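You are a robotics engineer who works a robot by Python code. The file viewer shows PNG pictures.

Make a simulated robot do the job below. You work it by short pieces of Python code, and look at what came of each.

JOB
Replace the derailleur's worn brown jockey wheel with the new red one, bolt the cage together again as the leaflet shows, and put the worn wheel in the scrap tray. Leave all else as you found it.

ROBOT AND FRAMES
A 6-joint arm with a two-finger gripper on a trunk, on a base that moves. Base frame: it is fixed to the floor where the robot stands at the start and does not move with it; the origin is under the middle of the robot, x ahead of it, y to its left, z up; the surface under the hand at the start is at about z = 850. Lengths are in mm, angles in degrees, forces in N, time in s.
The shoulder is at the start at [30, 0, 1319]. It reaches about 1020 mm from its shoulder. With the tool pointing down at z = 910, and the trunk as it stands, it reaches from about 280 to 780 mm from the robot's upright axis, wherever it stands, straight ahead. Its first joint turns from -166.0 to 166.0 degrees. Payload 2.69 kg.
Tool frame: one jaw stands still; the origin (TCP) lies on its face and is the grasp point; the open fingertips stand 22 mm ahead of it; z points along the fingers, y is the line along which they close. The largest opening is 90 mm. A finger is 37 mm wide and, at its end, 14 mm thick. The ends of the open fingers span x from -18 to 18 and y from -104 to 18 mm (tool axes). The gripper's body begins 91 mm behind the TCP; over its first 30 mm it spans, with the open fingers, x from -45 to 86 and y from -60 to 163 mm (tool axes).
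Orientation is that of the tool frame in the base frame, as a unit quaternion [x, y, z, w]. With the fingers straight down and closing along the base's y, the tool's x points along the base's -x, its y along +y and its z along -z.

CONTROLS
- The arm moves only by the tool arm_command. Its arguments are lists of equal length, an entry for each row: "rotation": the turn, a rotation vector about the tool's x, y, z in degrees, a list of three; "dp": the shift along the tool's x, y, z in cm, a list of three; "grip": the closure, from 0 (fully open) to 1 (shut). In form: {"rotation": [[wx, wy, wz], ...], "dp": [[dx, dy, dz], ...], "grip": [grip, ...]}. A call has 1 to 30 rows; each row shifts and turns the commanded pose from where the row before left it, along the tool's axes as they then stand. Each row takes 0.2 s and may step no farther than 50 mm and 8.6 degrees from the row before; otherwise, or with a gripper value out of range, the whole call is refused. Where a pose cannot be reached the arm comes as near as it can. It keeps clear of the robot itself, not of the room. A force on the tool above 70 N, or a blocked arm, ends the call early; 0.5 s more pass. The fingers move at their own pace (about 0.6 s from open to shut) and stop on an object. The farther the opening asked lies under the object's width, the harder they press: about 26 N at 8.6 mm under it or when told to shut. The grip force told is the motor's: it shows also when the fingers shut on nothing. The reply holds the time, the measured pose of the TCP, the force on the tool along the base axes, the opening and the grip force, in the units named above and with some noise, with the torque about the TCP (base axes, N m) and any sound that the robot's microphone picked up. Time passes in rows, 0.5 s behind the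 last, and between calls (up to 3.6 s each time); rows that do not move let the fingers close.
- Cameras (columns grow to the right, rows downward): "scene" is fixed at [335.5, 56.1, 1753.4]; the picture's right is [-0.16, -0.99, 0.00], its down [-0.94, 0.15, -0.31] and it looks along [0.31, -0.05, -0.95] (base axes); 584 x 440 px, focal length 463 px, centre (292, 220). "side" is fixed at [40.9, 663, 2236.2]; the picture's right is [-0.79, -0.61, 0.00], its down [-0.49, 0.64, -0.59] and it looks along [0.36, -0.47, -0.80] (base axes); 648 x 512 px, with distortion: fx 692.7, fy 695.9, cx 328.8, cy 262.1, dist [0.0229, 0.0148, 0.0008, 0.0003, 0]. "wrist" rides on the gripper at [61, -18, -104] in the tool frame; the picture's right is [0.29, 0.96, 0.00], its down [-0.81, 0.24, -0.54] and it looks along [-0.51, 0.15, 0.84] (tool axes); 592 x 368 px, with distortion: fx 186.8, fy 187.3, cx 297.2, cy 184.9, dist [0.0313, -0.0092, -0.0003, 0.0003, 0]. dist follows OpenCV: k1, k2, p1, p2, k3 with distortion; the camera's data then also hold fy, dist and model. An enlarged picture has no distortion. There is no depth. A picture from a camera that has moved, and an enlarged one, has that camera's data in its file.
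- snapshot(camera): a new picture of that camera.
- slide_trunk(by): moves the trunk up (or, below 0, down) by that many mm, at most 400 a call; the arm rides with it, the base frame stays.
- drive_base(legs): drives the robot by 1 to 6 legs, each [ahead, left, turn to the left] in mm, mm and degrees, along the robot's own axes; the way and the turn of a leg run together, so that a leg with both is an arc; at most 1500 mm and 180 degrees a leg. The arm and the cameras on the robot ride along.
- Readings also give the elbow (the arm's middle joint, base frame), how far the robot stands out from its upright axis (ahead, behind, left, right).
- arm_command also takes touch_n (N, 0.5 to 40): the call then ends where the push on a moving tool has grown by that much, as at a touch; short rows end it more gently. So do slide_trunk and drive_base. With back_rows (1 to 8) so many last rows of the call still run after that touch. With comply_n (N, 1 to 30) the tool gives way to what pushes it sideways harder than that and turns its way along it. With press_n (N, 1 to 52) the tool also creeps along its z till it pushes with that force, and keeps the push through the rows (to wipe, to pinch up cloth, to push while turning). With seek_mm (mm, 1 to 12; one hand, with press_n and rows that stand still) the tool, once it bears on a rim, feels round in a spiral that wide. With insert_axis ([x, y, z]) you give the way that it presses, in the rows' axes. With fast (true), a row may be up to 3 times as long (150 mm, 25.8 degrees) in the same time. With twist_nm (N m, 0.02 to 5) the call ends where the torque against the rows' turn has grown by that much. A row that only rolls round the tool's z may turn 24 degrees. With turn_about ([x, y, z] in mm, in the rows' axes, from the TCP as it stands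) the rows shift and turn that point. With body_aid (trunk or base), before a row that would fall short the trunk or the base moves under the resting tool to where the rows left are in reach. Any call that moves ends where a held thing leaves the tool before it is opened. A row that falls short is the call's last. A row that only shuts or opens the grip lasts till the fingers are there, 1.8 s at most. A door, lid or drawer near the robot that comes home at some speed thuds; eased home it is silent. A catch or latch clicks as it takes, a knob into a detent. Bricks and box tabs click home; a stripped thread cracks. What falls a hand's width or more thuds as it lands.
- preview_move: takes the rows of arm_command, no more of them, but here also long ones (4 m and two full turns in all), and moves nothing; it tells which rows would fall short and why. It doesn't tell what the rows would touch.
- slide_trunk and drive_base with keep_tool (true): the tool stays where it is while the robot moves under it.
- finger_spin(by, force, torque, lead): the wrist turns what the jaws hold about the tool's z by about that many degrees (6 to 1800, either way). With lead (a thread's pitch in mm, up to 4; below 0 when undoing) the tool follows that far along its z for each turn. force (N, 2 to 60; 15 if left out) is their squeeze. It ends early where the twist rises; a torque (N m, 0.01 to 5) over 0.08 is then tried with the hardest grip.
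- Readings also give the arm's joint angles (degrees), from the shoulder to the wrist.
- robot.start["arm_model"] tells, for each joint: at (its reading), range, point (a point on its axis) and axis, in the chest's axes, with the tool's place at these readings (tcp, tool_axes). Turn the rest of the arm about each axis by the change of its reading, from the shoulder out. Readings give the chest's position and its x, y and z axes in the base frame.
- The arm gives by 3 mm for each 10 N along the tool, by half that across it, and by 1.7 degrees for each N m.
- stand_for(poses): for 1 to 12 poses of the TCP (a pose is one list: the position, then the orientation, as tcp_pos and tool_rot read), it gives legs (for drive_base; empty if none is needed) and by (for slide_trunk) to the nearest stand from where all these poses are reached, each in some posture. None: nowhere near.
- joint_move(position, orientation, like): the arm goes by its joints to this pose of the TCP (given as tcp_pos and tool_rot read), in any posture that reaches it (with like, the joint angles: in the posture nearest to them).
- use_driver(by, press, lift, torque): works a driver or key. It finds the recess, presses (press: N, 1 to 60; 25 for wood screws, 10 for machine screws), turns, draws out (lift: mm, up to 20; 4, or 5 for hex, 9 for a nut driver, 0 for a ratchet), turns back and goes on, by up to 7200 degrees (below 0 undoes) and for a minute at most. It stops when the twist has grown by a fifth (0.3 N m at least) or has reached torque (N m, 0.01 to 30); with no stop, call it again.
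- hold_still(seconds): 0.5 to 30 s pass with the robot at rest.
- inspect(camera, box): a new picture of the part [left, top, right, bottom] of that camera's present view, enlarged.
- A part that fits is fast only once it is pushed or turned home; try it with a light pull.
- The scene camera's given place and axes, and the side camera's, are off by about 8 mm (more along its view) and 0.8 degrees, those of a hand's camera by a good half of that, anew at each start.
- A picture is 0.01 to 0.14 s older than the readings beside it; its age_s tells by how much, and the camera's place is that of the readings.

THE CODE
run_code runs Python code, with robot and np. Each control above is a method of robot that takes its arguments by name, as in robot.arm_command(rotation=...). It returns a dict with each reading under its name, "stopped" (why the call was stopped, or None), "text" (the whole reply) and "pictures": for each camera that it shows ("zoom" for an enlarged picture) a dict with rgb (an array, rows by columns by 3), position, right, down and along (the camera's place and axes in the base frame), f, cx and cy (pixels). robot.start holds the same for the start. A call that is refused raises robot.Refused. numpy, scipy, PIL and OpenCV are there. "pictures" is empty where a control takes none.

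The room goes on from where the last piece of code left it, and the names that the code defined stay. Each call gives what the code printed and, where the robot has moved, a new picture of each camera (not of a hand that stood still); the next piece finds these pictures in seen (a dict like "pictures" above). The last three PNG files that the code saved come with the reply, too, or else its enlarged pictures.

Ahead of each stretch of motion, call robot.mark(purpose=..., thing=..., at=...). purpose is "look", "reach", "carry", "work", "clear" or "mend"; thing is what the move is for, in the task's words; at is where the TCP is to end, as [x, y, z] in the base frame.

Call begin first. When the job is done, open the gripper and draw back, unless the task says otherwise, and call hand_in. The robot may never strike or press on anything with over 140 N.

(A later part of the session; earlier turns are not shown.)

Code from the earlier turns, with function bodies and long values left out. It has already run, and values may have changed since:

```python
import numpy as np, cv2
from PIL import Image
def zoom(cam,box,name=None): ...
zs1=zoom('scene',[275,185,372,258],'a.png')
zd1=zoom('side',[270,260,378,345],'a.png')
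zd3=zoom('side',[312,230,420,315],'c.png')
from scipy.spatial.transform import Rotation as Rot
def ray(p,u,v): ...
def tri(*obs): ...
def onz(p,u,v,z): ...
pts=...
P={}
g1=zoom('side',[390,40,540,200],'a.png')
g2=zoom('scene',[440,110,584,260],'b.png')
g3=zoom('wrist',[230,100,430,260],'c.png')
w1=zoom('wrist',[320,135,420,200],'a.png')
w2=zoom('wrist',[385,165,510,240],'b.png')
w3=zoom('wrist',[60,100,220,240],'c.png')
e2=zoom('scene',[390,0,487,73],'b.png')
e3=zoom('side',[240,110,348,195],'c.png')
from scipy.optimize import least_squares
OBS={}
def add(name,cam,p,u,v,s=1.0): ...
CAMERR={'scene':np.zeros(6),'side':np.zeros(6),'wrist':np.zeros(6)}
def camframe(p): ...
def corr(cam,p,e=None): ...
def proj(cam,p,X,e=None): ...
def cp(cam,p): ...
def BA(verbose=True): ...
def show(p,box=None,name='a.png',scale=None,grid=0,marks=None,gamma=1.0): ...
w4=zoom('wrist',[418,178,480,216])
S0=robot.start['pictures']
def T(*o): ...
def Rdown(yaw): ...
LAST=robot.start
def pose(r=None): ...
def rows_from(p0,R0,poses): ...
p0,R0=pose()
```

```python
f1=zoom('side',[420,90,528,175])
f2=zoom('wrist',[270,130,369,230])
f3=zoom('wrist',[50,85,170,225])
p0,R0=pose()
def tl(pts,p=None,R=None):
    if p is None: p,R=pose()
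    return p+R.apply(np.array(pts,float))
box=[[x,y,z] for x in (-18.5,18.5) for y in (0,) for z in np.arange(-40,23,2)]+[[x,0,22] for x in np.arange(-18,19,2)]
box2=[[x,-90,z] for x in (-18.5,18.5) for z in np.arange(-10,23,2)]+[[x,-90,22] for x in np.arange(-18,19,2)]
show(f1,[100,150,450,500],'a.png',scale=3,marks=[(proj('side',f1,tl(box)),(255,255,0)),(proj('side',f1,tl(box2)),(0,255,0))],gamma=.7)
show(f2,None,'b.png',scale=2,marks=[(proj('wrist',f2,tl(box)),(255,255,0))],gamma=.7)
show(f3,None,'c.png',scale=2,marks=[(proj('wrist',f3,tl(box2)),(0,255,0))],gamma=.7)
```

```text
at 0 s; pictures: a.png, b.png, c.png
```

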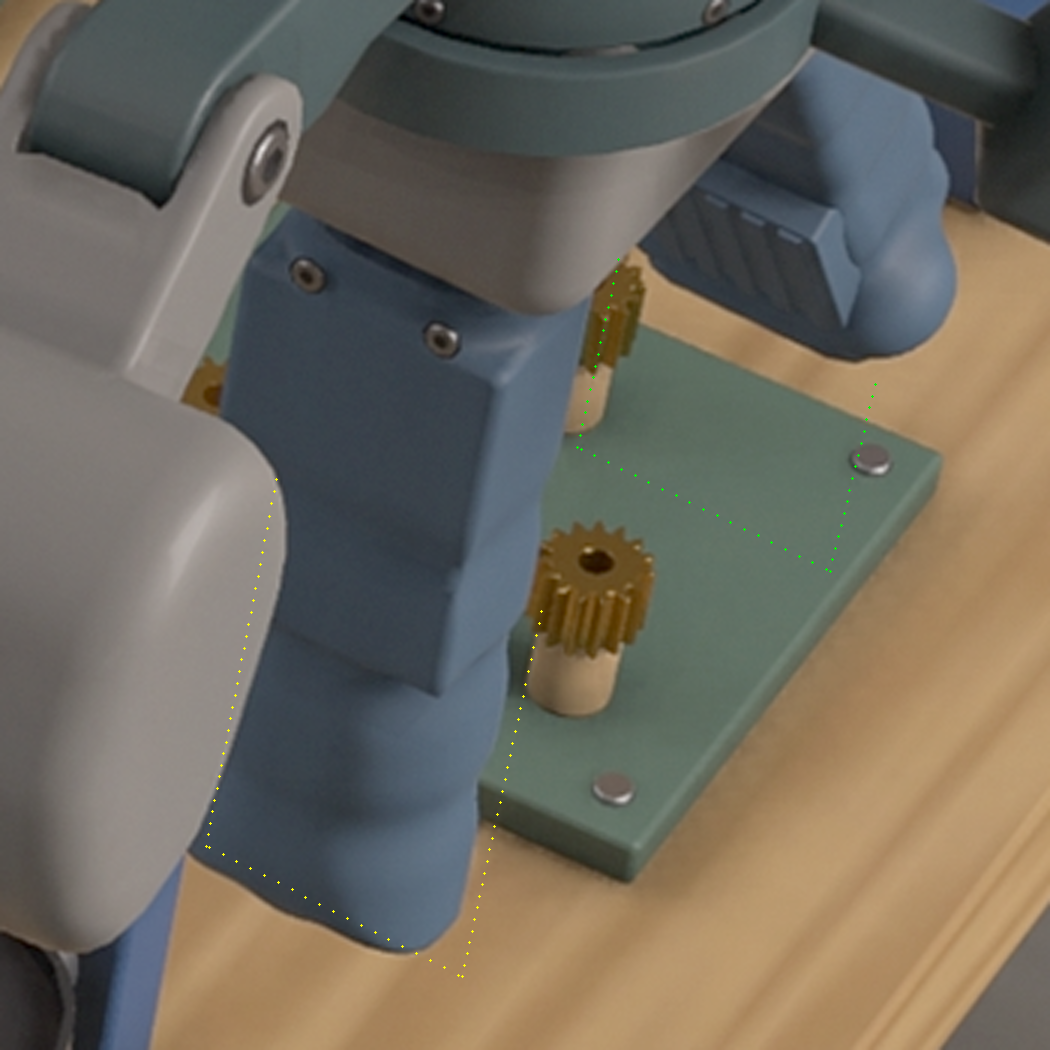

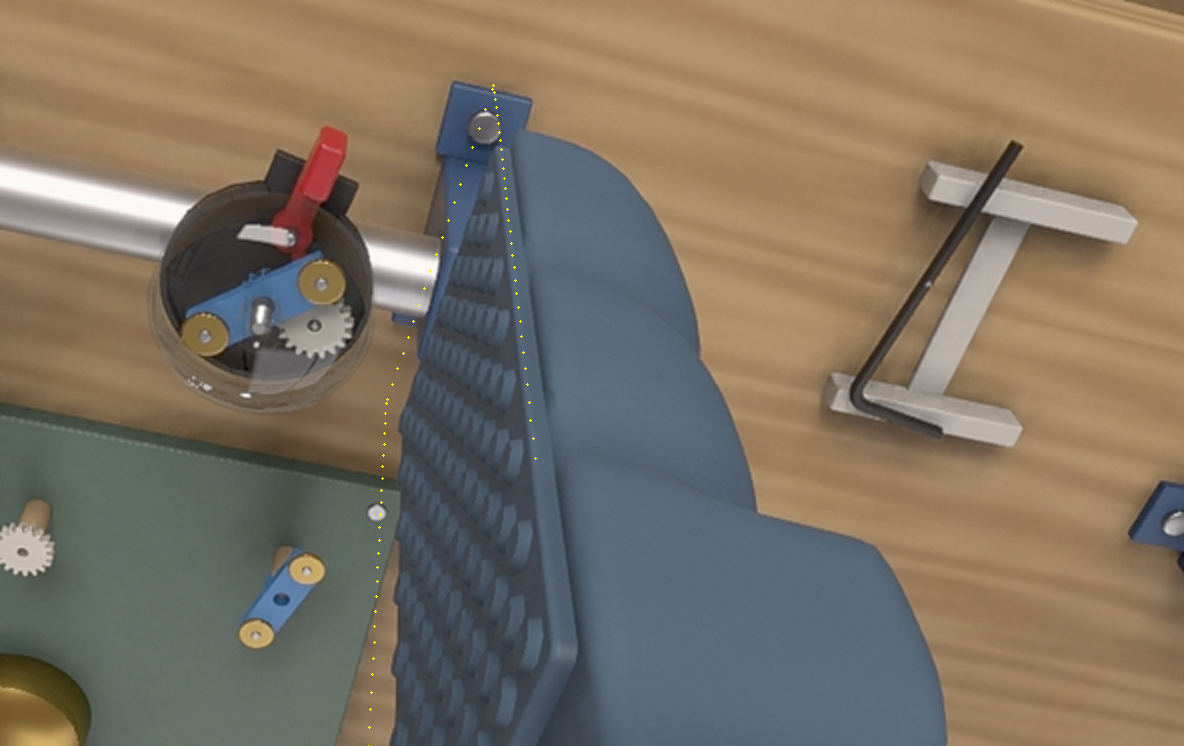

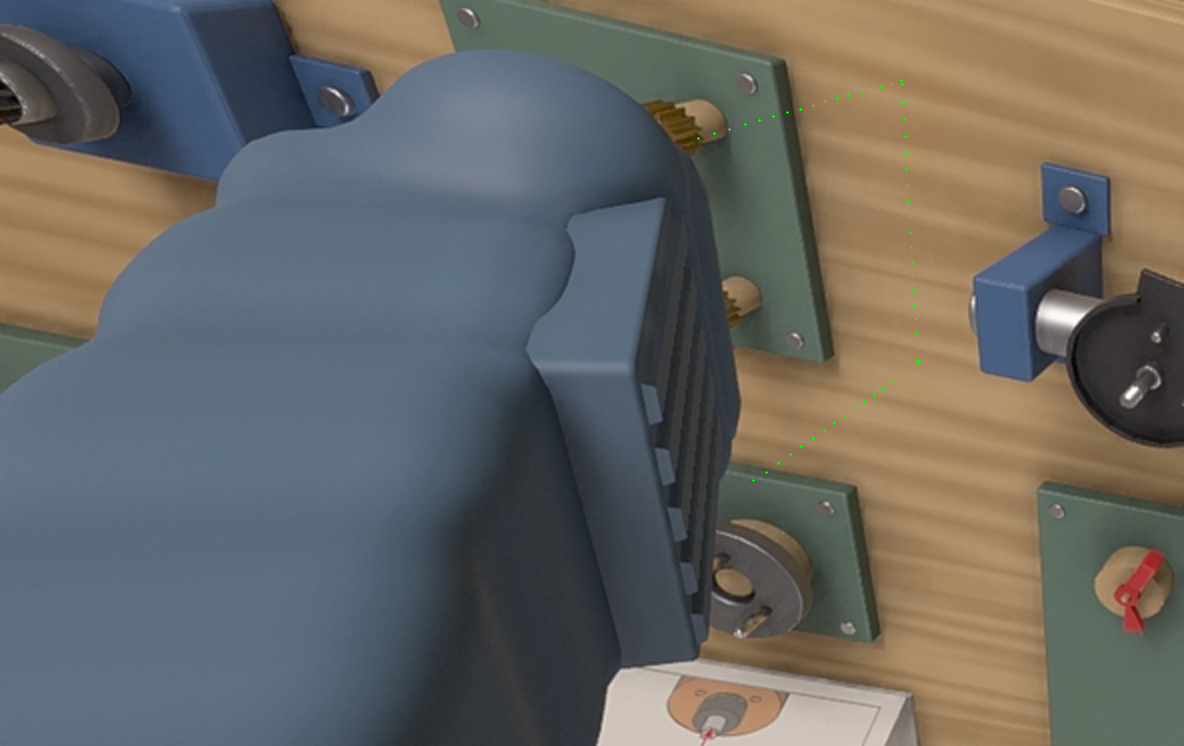

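```python
from scipy.spatial.transform import Slerp
from scipy.interpolate import PchipInterpolator
GRIP=0.0
CMD=None
LOG=[]
def brief(r):
    p,R=pose(r);z=R.apply([0,0,1]);y=R.apply([0,1,0])
    print('t',r['time_s'],'tcp',r['tcp_pos'],'yaw %.1f'%np.degrees(np.arctan2(-y[0],y[1])),'lean',np.round(np.degrees(z[:2]),2).tolist(),'F',r['wrist_force'],'M',r['moment'],'w',r['gripper_width'],'gf',r['grasp_force'],'j7',r['joint angles'][-1],'stop:',r['stopped'])
    extra=[l for l in r['text'].split('\n') if l.split(':')[0] not in ('time_s','tcp_pos','tool_rot','wrist_force','moment','gripper_width','grasp_force','joint angles','elbow','trunk travel left (down, up)','robot x, y, heading','stands out','chest position','chest axes')]
    if extra: print('   ',extra)
def plan(way,Rend=None,step=30.,rstep=7.,grip=None,nmin=2,gwin=(0,1),rwin=(0,1),start=None):
    p0,R0=start or pose()
    W=np.array([p0]+[np.array(w,float) for w in way])
    d=np.r_[0,np.cumsum(np.linalg.norm(np.diff(W,axis=0),axis=1)+1e-6)]
    f=PchipInterpolator(d/d[-1],W)
    Rend=Rend or R0
    rv=(R0.inv()*Rend).as_rotvec()
    g1=GRIP if grip is None else grip
    n=nmin
    while True:
        t=np.arange(1,n+1)/n
        s=0.35*t+0.65*(t*t*(3-2*t))
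        win=lambda w: np.clip((s-w[0])/(w[1]-w[0]),0,1)
        poses=[(f(a),R0*Rot.from_rotvec(rv*b)) for a,b in zip(s,win(rwin))]
        rot,dp=rows_from(p0,R0,poses)
        if max(np.linalg.norm(dp,axis=1))*10<=step and max(np.linalg.norm(rot,axis=1))<=rstep: break
        n+=1
    return rot,dp,[float(GRIP+(g1-GRIP)*a) for a in win(gwin)],poses[-1]
def run(rot,dp,grip,**kw):
    global LAST,GRIP
    for i in range(0,len(rot),30):
        r=robot.arm_command(rotation=rot[i:i+30],dp=dp[i:i+30],grip=grip[i:i+30],**kw)
        LAST=r;GRIP=grip[i:i+30][-1];LOG.append({k:v for k,v in r.items() if k!='pictures'})
        if r['stopped']: break
    brief(r);return r
def go(way,Rend=None,step=30.,rstep=7.,grip=None,nmin=2,gwin=(0,1),rwin=(0,1),start=None,**kw):
    global CMD
    rot,dp,g,last=plan(way,Rend,step,rstep,grip,nmin,gwin,rwin,start)
    r=run(rot,dp,g,**kw);CMD=last
    return r
robot.mark(purpose='reach',thing='bolt on the worn jockey wheel',at=[553,-68,950])
r=go([[530,-190,1070],[545,-115,1020]],Rdown(68),grip=0.65)
print(r['pictures'].keys())
```

```text
t 4.5 tcp [543.0, -115.2, 1022.0] yaw 68.1 lean [-0.19, -0.13] F [0.1, -0.3, 1.0] M [0.01, -0.03, 0.0] w 31.1 gf 0.1 j7 -80.4 stop: None
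    ["joints allow a turn about the tool's z of: [250.0, -90.0]"]
dict_keys([])
at 4 s; pictures: scene, wrist, side
```

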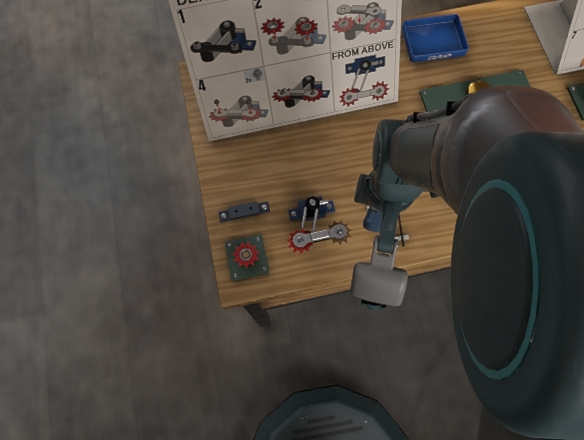

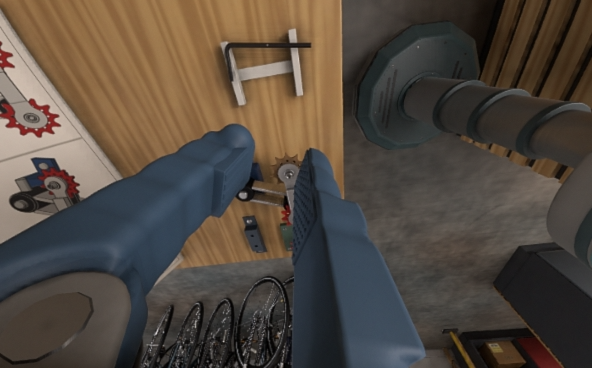

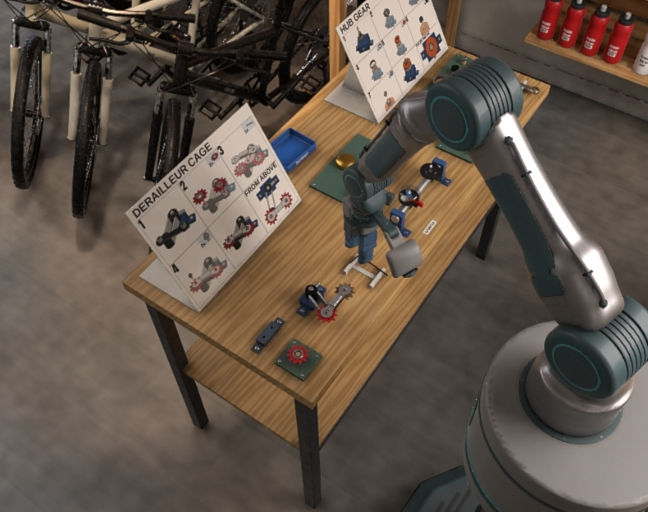

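```python
A1=zoom('wrist',[200,110,350,265])
A2=zoom('wrist',[240,145,339,207])
A3=zoom('wrist',[232,200,331,262])
A4=zoom('wrist',[205,25,335,110])
A5=zoom('side',[315,200,423,285])
A6=zoom('scene',[330,160,427,260])
POSE_A=pose()
show(A1,None,'a.png',scale=2,gamma=.7)
show(A5,[100,100,420,420],'b.png',scale=3,gamma=.6,grid=20,marks=[(proj('side',A5,tl(box)),(255,255,0))])
show(A6,None,'c.png',scale=2,gamma=.6,marks=[(proj('scene',A6,tl(box)),(255,255,0))])
```

```text
at 4 s; pictures: a.png, b.png, c.png
```

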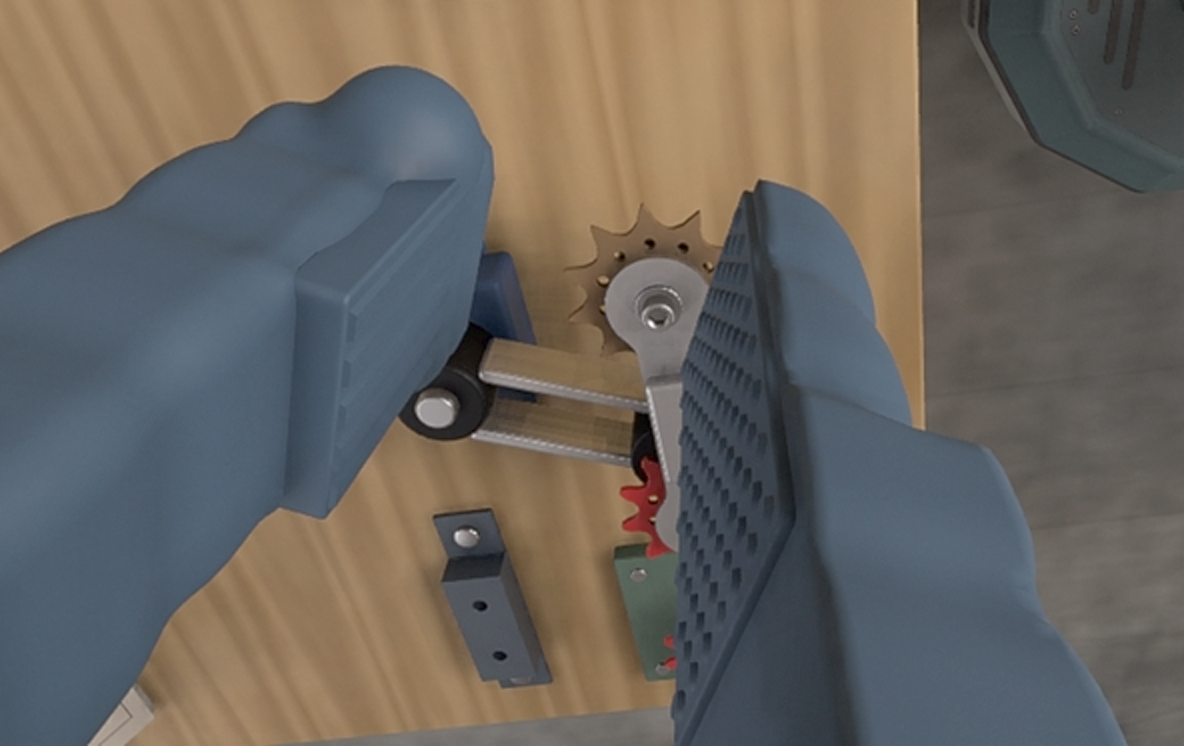

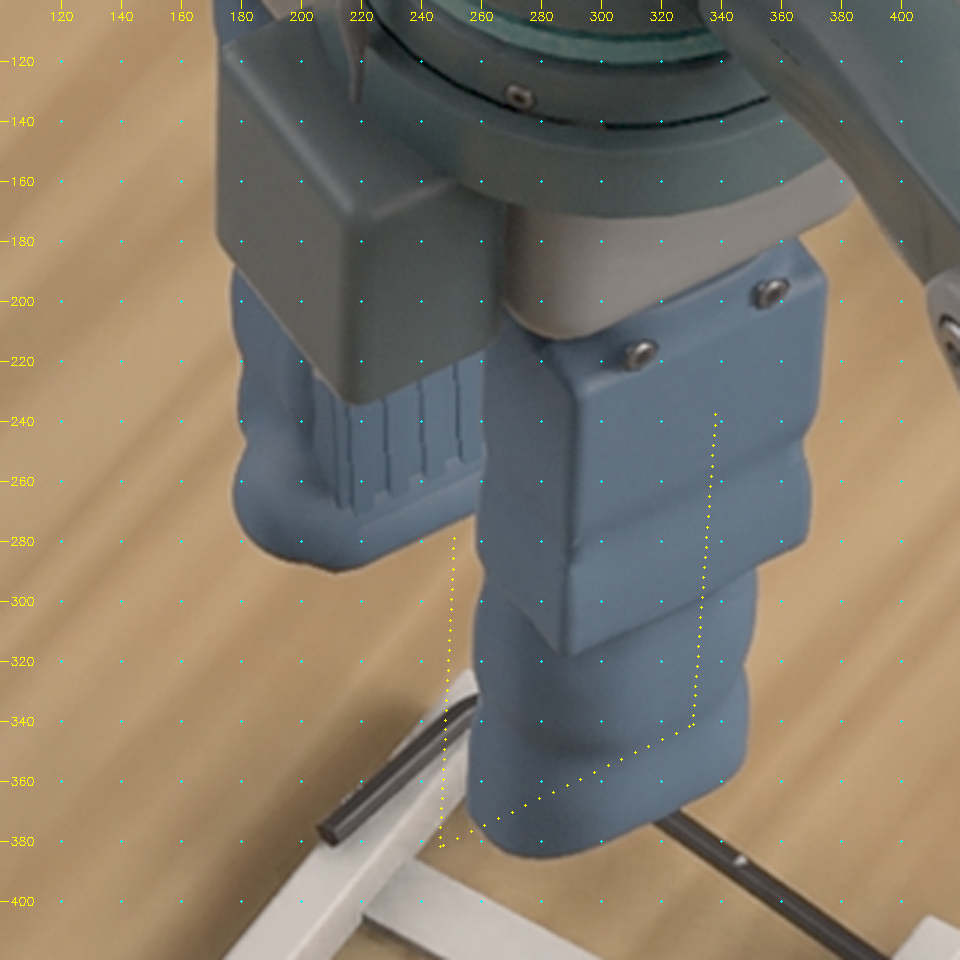

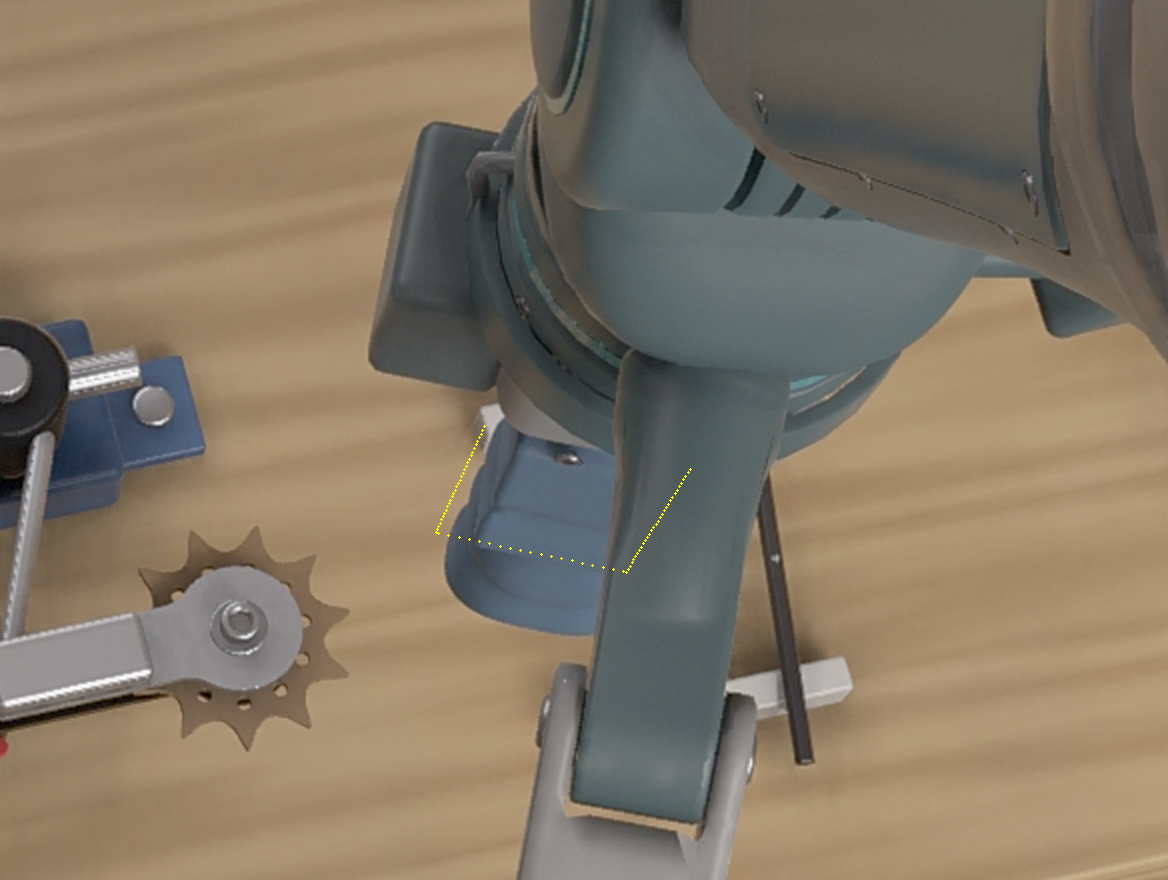

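```python
def pm(cam,p,names): return [(np.array([proj(cam,p,P[k]) for k in names]),(255,0,255))]
nm=list(P.keys())
show(A2,None,'a.png',scale=2,grid=20,marks=pm('wrist',A2,nm))
show(A3,[0,0,400,368],'b.png',scale=3,grid=20,marks=pm('wrist',A3,nm),gamma=.8)
show(A4,None,'c.png',scale=2,grid=20,marks=pm('wrist',A4,nm))
```

```text
at 4 s; pictures: a.png, b.png, c.png
```

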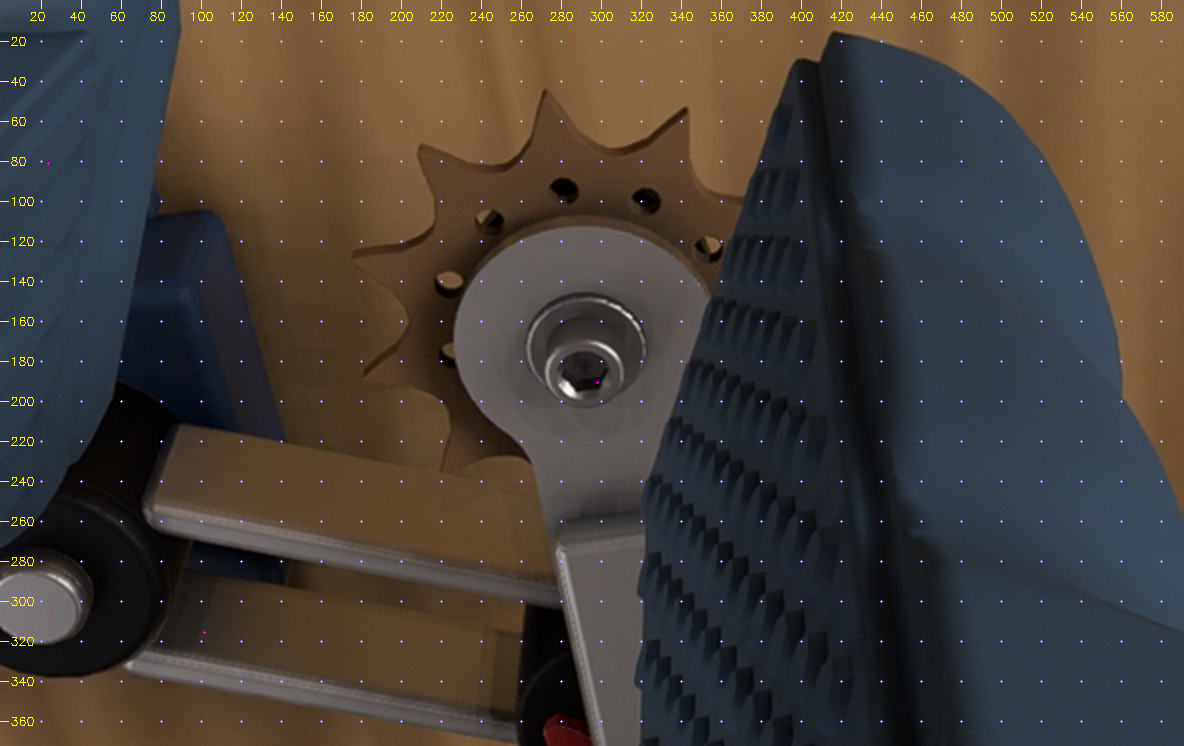

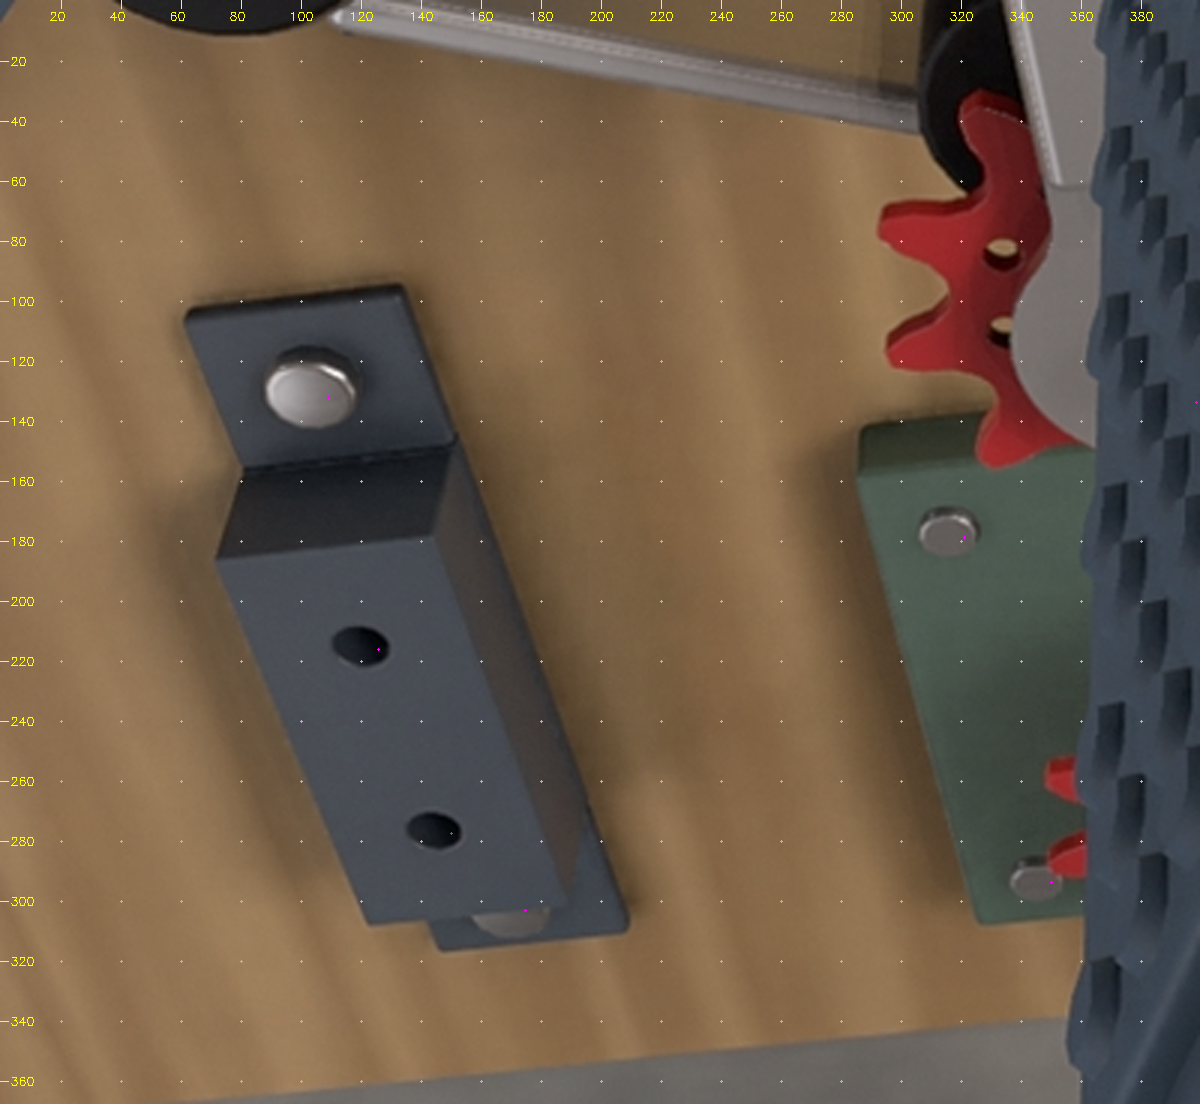

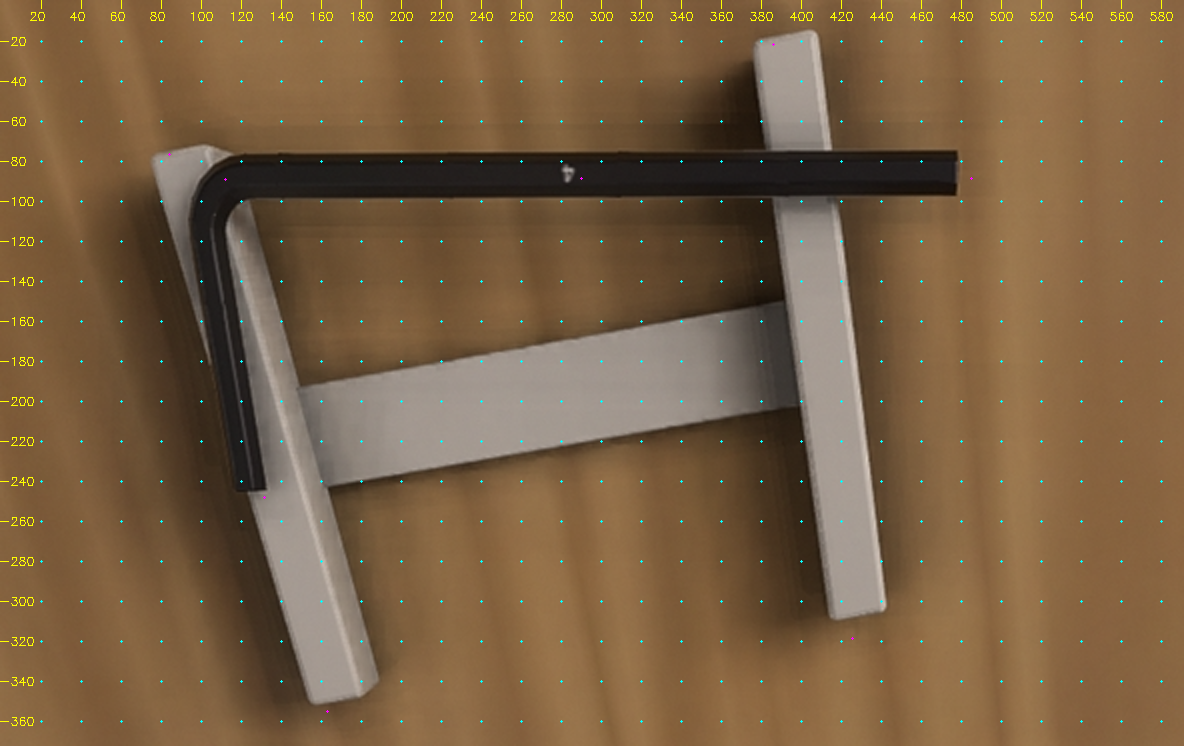

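```python
for z in (A1,A2,A3,A4): print(np.round(z['position'],2).tolist(),np.round(z['along'],4).tolist(),np.round(z['right'],4).tolist())
for z in (w1,w2,w3,w4,g3): print(np.round(z['position'],2).tolist(),np.round(z['along'],4).tolist(),np.round(z['right'],4).tolist())
def mount(pic,ps):
    o,R=camframe(pic);p,Q=ps
    return Q.inv().apply(o-p),Q.inv().as_matrix()@R
for pic,ps in ((robot.start['pictures']['wrist'],pose(robot.start)),(A1,POSE_A),(seen['wrist'],POSE_A)):
    t,M=mount(pic,ps);print(np.round(t,2).tolist(),np.round(M.T,4).tolist())
OBS['boltR']=[];OBS['boltL']=[]
for n,(a,b,c) in dict(boltR=((388.3,272.7),(448,169.3),(152,147)),boltL=((152,325.5),(338.4,305.6),(457,214))).items():
    add(n,'scene',zs1,*a,1);add(n,'side',zd1,*b,1);add(n,'wrist',w4,*c,1.5)
add('boltR','wrist',A2,291.3,185.7,1);add('pivot','wrist',A2,18,301,1.5)
for k,(u,v) in dict(hldR=(103,130.5),holeB=(119.7,215),holeA=(144.3,276.5),g2=(315.7,178),g1=(344.8,293.5)).items(): add(k,'wrist',A3,u,v,1)
for k,(u,v) in dict(keyMid=(283.3,86),keyLongTip=(478,86),keyShortTip=(124.5,244.5)).items(): add(k,'wrist',A4,u,v,1.5)
for k in ('keyBend','rail1L','rail1R','rail2L','rail2R'): OBS.pop(k,None)
BA()
```

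```text
[538.9, -178.8, 1125.5] [0.0453, 0.5331, -0.8448] [-0.9959, 0.0909, 0.0039]
[538.9, -178.8, 1125.5] [0.0453, 0.5331, -0.8448] [-0.9959, 0.0909, 0.0039]
[538.9, -178.8, 1125.5] [0.0453, 0.5331, -0.8448] [-0.9959, 0.0909, 0.0039]
[538.9, -178.8, 1125.5] [0.0453, 0.5331, -0.8448] [-0.9959, 0.0909, 0.0039]
[425.5, -397.3, 1247.8] [0.5127, 0.1556, -0.8444] [-0.2879, 0.9577, 0.0017]
[425.5, -397.3, 1247.8] [0.5127, 0.1556, -0.8444] [-0.2879, 0.9577, 0.0017]
[425.5, -397.3, 1247.8] [0.5127, 0.1556, -0.8444] [-0.2879, 0.9577, 0.0017]
[425.5, -397.3, 1247.8] [0.5127, 0.1556, -0.8444] [-0.2879, 0.9577, 0.0017]
[425.5, -397.3, 1247.8] [0.5127, 0.1556, -0.8444] [-0.2879, 0.9577, 0.0017]
[60.31, -18.89, -105.42] [[0.2879, 0.9577, 0.0008], [-0.8078, 0.2433, -0.5369], [-0.5144, 0.1539, 0.8436]]
[60.88, -19.71, -103.34] [[0.2875, 0.9578, -0.0008], [-0.808, 0.242, -0.5371], [-0.5143, 0.1551, 0.8435]]
[60.88, -19.71, -103.34] [[0.2875, 0.9578, -0.0008], [-0.808, 0.242, -0.5371], [-0.5143, 0.1551, 0.8435]]
boltL [555.6   6.9 930.1] [1.4 1.5 3.8] [0.5, 0.1, 0.9]
boltR [559.7 -67.1 930.3] [1.4 1.3 3.8] [0.5, 0.5, 0.5, 0.5]
pivot [629.7 -30.2 908.9] [1.7 1.6 3.9] [0.4, 0.3, 0.5, 0.3]
blueL [627.2   6.5 863.9] [1.9 1.8 4.5] [0.6, 0.7]
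blueR [631.8 -67.5 863.3] [1.7 1.5 4.1] [0.7, 0.6, 0.3]
holeA [649.3 119.8 871.7] [2.  2.1 4. ] [0.4, 0.2, 0.2, 0.0]
holeB [651.   89.9 871.8] [1.9 2.  4. ] [0.4, 0.5, 0.1, 0.1]
hldL [647.8 146.6 861.5] [2.2 2.3 4.5] [0.3, 0.3]
hldR [652.5  62.8 861.3] [1.9 1.9 4.1] [0.3, 0.2, 0.5, 0.1]
peg [554.8 112.3 884.7] [1.8 1.9 4.3] [0.5, 0.4]
g1 [584.1 142.2 865.8] [1.8 2.1 4. ] [0.2, 0.3, 0.2]
g2 [587.1  85.5 865.9] [1.7 1.9 4. ] [0.2, 0.2, 0.1]
g3 [525.3  81.9 865.5] [1.6 1.7 4. ] [0.2, 0.5, 0.6]
g4 [522.1 138.9 866. ] [1.7 2.  4. ] [0.1, 0.3, 0.2]
keyShortTip [ 617.4 -167.5  871.5] [1.6 1.2 4.2] [0.8, 0.3, 0.5, 0.6]
keyMid [ 569.8 -197.   872.2] [1.4 1.  4.2] [0.7, 0.3, 0.4, 0.3]
keyLongTip [ 522.8 -192.8  870.6] [1.2 0.9 4.1] [0.8, 1.2, 1.0, 0.3]
sampleScrewNear [ 564.7 -338.5  861.9] [1.8 1.5 4.6] [0.4, 0.3, 0.3]
bellG1 [ 702.5 -331.1  867.1] [2.7 1.9 5.2] [0.0, 0.0]
bellG2 [ 712.3 -551.8  868.6] [3.4 3.2 5.9] [1.9, 0.6, 3.1]
bellG3 [ 854.9 -323.7  865.1] [3.  2.5 4.9] [0.0, 0.0]
whitegear [ 736.  -441.9  886.1] [2.8 2.2 4.8] [0.7, 0.5, 0.4, 0.3]
sampleR [ 575.8 -550.4  864.1] [2.8 3.2 6.5] [0.7, 0.6]
trayFR [1033.6 -443.   878.2] [ 7.6  6.6 10.1] [0.5, 0.7]
trayNR [ 938.7 -438.6  880.8] [ 6.9  6.5 10.3] [1.0, 1.3]
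trayNL [ 939.5 -313.3  883.7] [5.6 4.5 8.3] [0.5, 0.6]
scene [-0.39, 0.94, 6.11, -0.36, 0.01, 0.64] [2.68, 2.72, 3.74, 0.18, 0.17, 0.21]
side [2.01, 0.39, -3.11, 0.06, -0.21, 0.11] [4.12, 4.09, 6.45, 0.15, 0.15, 0.22]
wrist [-1.16, 2.14, 1.97, 0.08, -0.01, 0.05] [1.49, 1.95, 2.98, 0.15, 0.14, 0.18]
at 4 s; pictures: none, as the robot has not moved
```

```python
for i in range(6):
    r=robot.snapshot(camera='wrist')
    print({k:v for k,v in r.items() if k not in('pictures',)} if i==0 else (r.get('tcp_pos'),r.get('tool_rot'),r.get('time_s')), r['pictures']['wrist']['position'].tolist())
print(LAST['text'])
print(seen['wrist']['position'].tolist(),seen['wrist']['along'].tolist())
```

```text
{'stopped': None, 'text': 'taken', 'taken': ''} [538.9, -178.8, 1125.5]
(None, None, None) [538.9, -178.8, 1125.5]
(None, None, None) [538.9, -178.8, 1125.5]
(None, None, None) [538.9, -178.8, 1125.5]
(None, None, None) [538.9, -178.8, 1125.5]
(None, None, None) [538.9, -178.8, 1125.5]
time_s: 4.5
tcp_pos: [543.0, -115.2, 1022.0]
tool_rot: [-0.56, 0.829, 0.0, -0.002]
wrist_force: [0.1, -0.3, 1.0]
moment: [0.01, -0.03, 0.0]
gripper_width: 31.1
grasp_force: 0.1
joint angles: [12.6, 45.2, 0.0, 107.4, -0.2, 27.3, -80.4]
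elbow: [334.2, -70.6, 1576.2]
joints allow a turn about the tool's z of: [250.0, -90.0]
trunk travel left (down, up): [-388.0, 152.0]
robot x, y, heading: [-3.1, -0.8, -0.1]
stands out: [608.0, 270.0, 270.0, 270.0]
chest position: [3.4, -1.1, 1318.6]
chest axes: [[1.0, 0.0, -0.0033], [0.0, 1.0, 0.0006], [0.0033, -0.0006, 1.0]]
[538.9, -178.8, 1125.5] [0.0453, 0.5331, -0.8448]
at 4 s; pictures: none, as the robot has not moved
```

```python
MT=np.array([60.9,-18.3,-104.0])
MR=np.array([[0.2877,0.9577,0],[-0.8079,0.2427,-0.537],[-0.5143,0.1545,0.8436]]).T
U,_,Vt=np.linalg.svd(MR);MR=U@Vt
def toolpose(pic):
    o,R=camframe(pic);Q=Rot.from_matrix(R@MR.T);return o-Q.apply(MT),Q
def pose(r=None):
    if r is not None: return np.array(r['tcp_pos'],float),Rot.from_quat(r['tool_rot'])
    return toolpose(robot.snapshot(camera='wrist')['pictures']['wrist'])
def tray(pic,u,v):
    # ray in the tool frame
    o,d=ray(cp('wrist',pic),u,v);p,Q=toolpose(pic)
    return Q.inv().apply(o-p),Q.inv().apply(d)
def tplane(pic,u,v,ax,val):
    o,d=tray(pic,u,v);return o+d*(val-o[ax])/d[ax]
print(pose()[0])
print('fixed pad front corner',[tplane(A2,398,29,0,x) for x in (12,14,16,18)])
print('fixed tip corner',[tplane(A2,416,15,0,x) for x in (12,14,16,18)])
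print('fixed pad rear corner',[tplane(A1,397,257,0,x) for x in (12,14,16,18)])
print('fixed pad far front corner',[tplane(A2,319,265,0,x) for x in (-12,-14,-16,-18)])
A7=zoom('wrist',[185,115,284,177]);A8=zoom('wrist',[185,160,284,222])
show(A7,None,'a.png',scale=2,grid=20,gamma=.7);show(A8,None,'b.png',scale=2,grid=20,gamma=.7)
show(f3,None,'c.png',scale=2,grid=20,gamma=.7)
```

```text
[ 544.2 -115.7 1021.4]
fixed pad front corner [array([12. ,  2.1, 21.4]), array([14. ,  1.2, 16. ]), array([16. ,  0.3, 10.5]), array([18. , -0.6,  5.1])]
fixed tip corner [array([12. ,  4.7, 27.9]), array([14. ,  3.7, 22.2]), array([16. ,  2.7, 16.4]), array([18. ,  1.7, 10.7])]
fixed pad rear corner [array([ 12. ,   3.3, -47.8]), array([ 14. ,   2.3, -50.2]), array([ 16. ,   1.4, -52.7]), array([ 18. ,   0.4, -55.1])]
fixed pad far front corner [array([-12. ,  -0.4,   4.6]), array([-14. ,   0.1,   7.7]), array([-16. ,   0.6,  10.8]), array([-18. ,   1.2,  13.9])]
at 4 s; pictures: a.png, b.png, c.png
```

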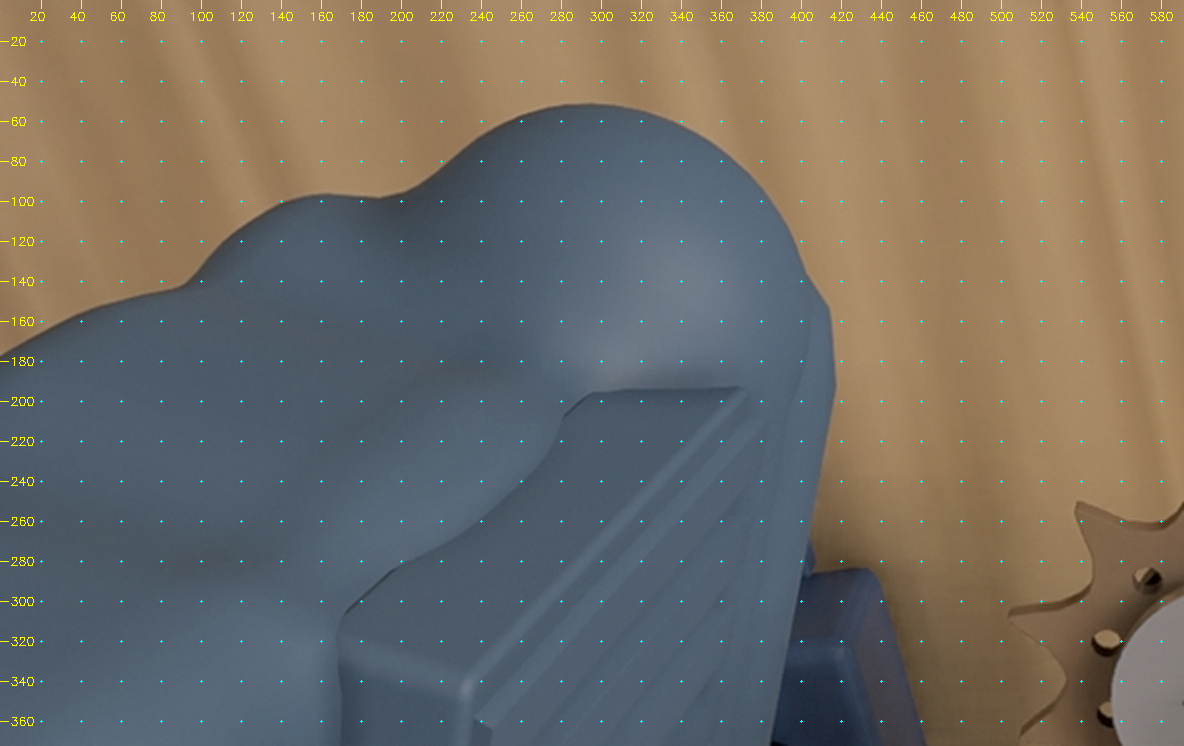

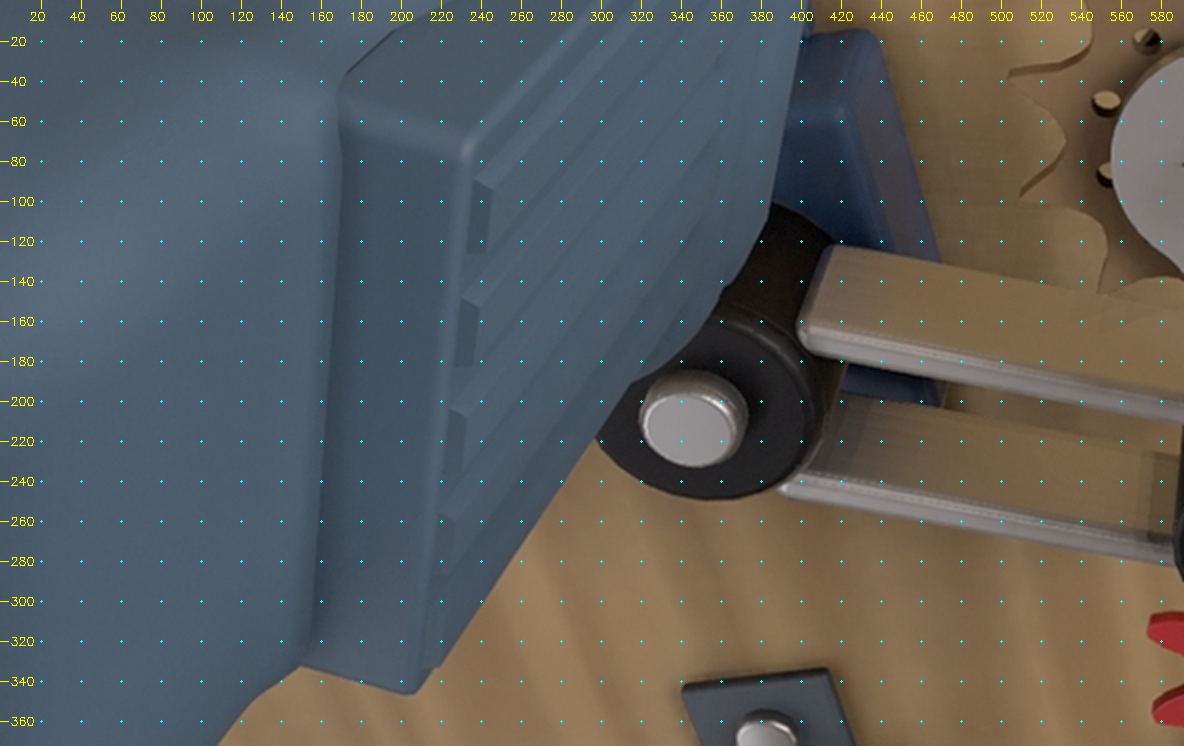

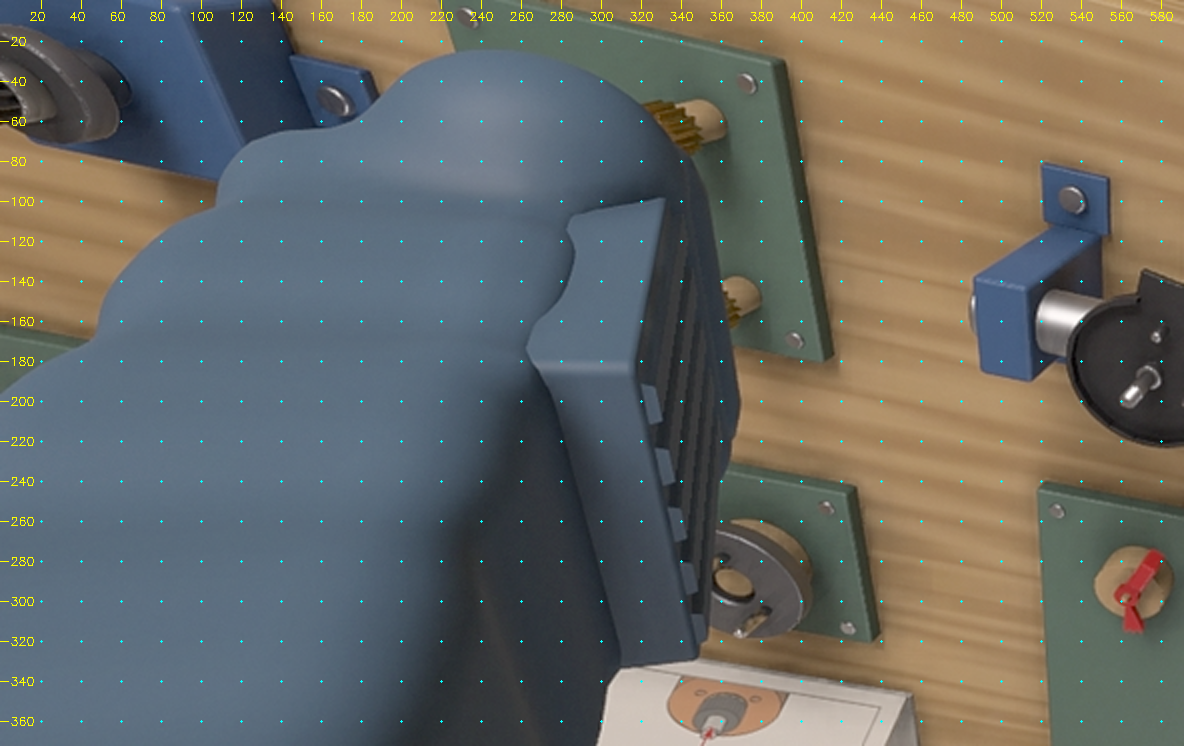

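```python
def sym(pa,a,pb,b):
    oa,da=tray(pa,*a);ob,db=tray(pb,*b)
    ob=ob*[-1,1,1];db=db*[-1,1,1]
    A=np.zeros((3,3));bb=np.zeros(3)
    for o,d in((oa,da),(ob,db)):
        M=np.eye(3)-np.outer(d,d);A+=M;bb+=M@o
    X=np.linalg.solve(A,bb);return X,np.linalg.norm((np.eye(3)-np.outer(da,da))@(X-oa))
a31,e=sym(A8,(234,74),A8,(211,345));print('rear 31',a31,e)
a90,e=sym(f3,(316,184),f3,(350,328));print('rear 90',a90,e)
h=(a31[0]+a90[0])/2
b31=tplane(A7,372,193,0,h);b90=tplane(f3,331,99,0,h);a31=tplane(A8,234,74,0,h);a90=tplane(f3,316,184,0,h)
print('h',h,'31:',a31,b31,np.linalg.norm(a31-b31),'90:',a90,b90,np.linalg.norm(a90-b90))
def sphere(pic,pts):
    D=np.array([tray(pic,*q)[1] for q in pts]);o=tray(pic,*pts[0])[0]
    n=np.linalg.lstsq(D,np.ones(len(D)),rcond=None)[0];c=1/np.linalg.norm(n);n=n*c
    return o,n,np.sqrt(1-c*c)
for pic,q in((A7,[(230,75),(260,57),(292,51),(330,57),(360,75),(385,101),(397,123)]),(f3,[(195,44),(215,30),(245,24),(280,29),(310,44),(335,68)])):
    o,n,s=sphere(pic,q)
    print('sphere',[(r,np.round(o+n*r/s,1).tolist()) for r in (7,7.5,8,9)], 'at x=11',o+n*(11-o[0])/n[0],s*(11-o[0])/n[0])
```

```text
rear 31 [ 13.1 -36.8 -34.3] 0.19675521686029052
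rear 90 [ 13.1 -72.4 -39.6] 0.13914299805722583
h 13.086406095158212 31: [ 13.1 -36.9 -34.4] [ 13.1 -34.2  -3.7] 30.81312760385988 90: [ 13.1 -72.5 -39.7] [ 13.1 -88.8 -13.7] 30.667102465401143
sphere [(7, [23.8, -36.3, -23.8]), (7.5, [21.3, -37.5, -18.1]), (8, [18.9, -38.8, -12.4]), (9, [14.0, -41.3, -1.1])] at x=11 [ 11.  -42.9   6.1] 9.625222855316064
sphere [(7, [24.0, -78.4, -35.9]), (7.5, [21.6, -82.7, -31.1]), (8, [19.2, -87.0, -26.3]), (9, [14.3, -95.5, -16.6])] at x=11 [  11.  -101.4  -10. ] 9.686724101989677
at 4 s; pictures: none, as the robot has not moved
```

```python
A9=zoom('wrist',[285,135,384,197])
show(A9,None,'a.png',scale=2,grid=20,gamma=.6)
for q in ([(416,15),(450,21),(480,34),(510,62),(535,100)],[(450,21),(480,34),(510,62),(535,100),(550,140)]):
    o,n,s=sphere(A2,q);print([(x,np.round(o+n*(x-o[0])/n[0],1).tolist(),round(s*(x-o[0])/n[0],1)) for x in (4,8,11,14)])
pA,RA=toolpose(A2)
def caps(c,r,a,n=600):
    rng=np.random.default_rng(0);d=rng.normal(size=(n,3));d/=np.linalg.norm(d,axis=1)[:,None]
    return np.array([0,c[0],c[1]])+d*r+np.sign(d[:,:1])*np.array([a,0,0])
def hull(uv):
    h=cv2.convexHull(uv.astype(np.float32))[:,0];return h
padf=[[x,0.5,z] for x in (-16,16) for z in np.arange(-52,10.7,2)]+[[x,0.5,10.6] for x in np.arange(-16,16,2)]
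padm=[[-13.1,-36.9+2.7*t,-34.4+30.7*t] for t in np.linspace(0,1,15)]+[[x,-34.2,-3.7] for x in np.arange(-13,13,2)]
show(A5,[150,170,400,410],'b.png',scale=4,gamma=.6,grid=20,marks=[(proj('side',A5,tl(padf,pA,RA)),(255,255,0)),(proj('side',A5,tl(padm,pA,RA)),(0,255,0)),(hull(proj('side',A5,tl(caps((-42.9,6.1),9.6,11,5000),pA,RA))),(255,0,0))])
pS,RS=toolpose(w1)
padm2=[[13.1,-72.5-16.3*t,-39.7+26*t] for t in np.linspace(0,1,15)]+[[x,-88.8,-13.7] for x in np.arange(-13,13,2)]
show(f1,[140,150,450,500],'c.png',scale=3,gamma=.6,grid=20,marks=[(proj('side',f1,tl(padf,pS,RS)),(255,255,0)),(proj('side',f1,tl(padm2,pS,RS)),(0,255,0)),(hull(proj('side',f1,tl(caps((-101.4,-10),9.6,11,5000),pS,RS))),(255,0,0))])
```

```text
[(4, [4.0, 5.1, 6.5], np.float64(15.0)), (8, [8.0, 3.3, -1.7], np.float64(13.9)), (11, [11.0, 2.0, -7.8], np.float64(13.0)), (14, [14.0, 0.7, -14.0], np.float64(12.2))]
[(4, [4.0, 2.9, 0.8], np.float64(17.0)), (8, [8.0, 1.3, -6.9], np.float64(15.7)), (11, [11.0, 0.1, -12.7], np.float64(14.8)), (14, [14.0, -1.1, -18.6], np.float64(13.8))]
at 4 s; pictures: a.png, b.png, c.png
```

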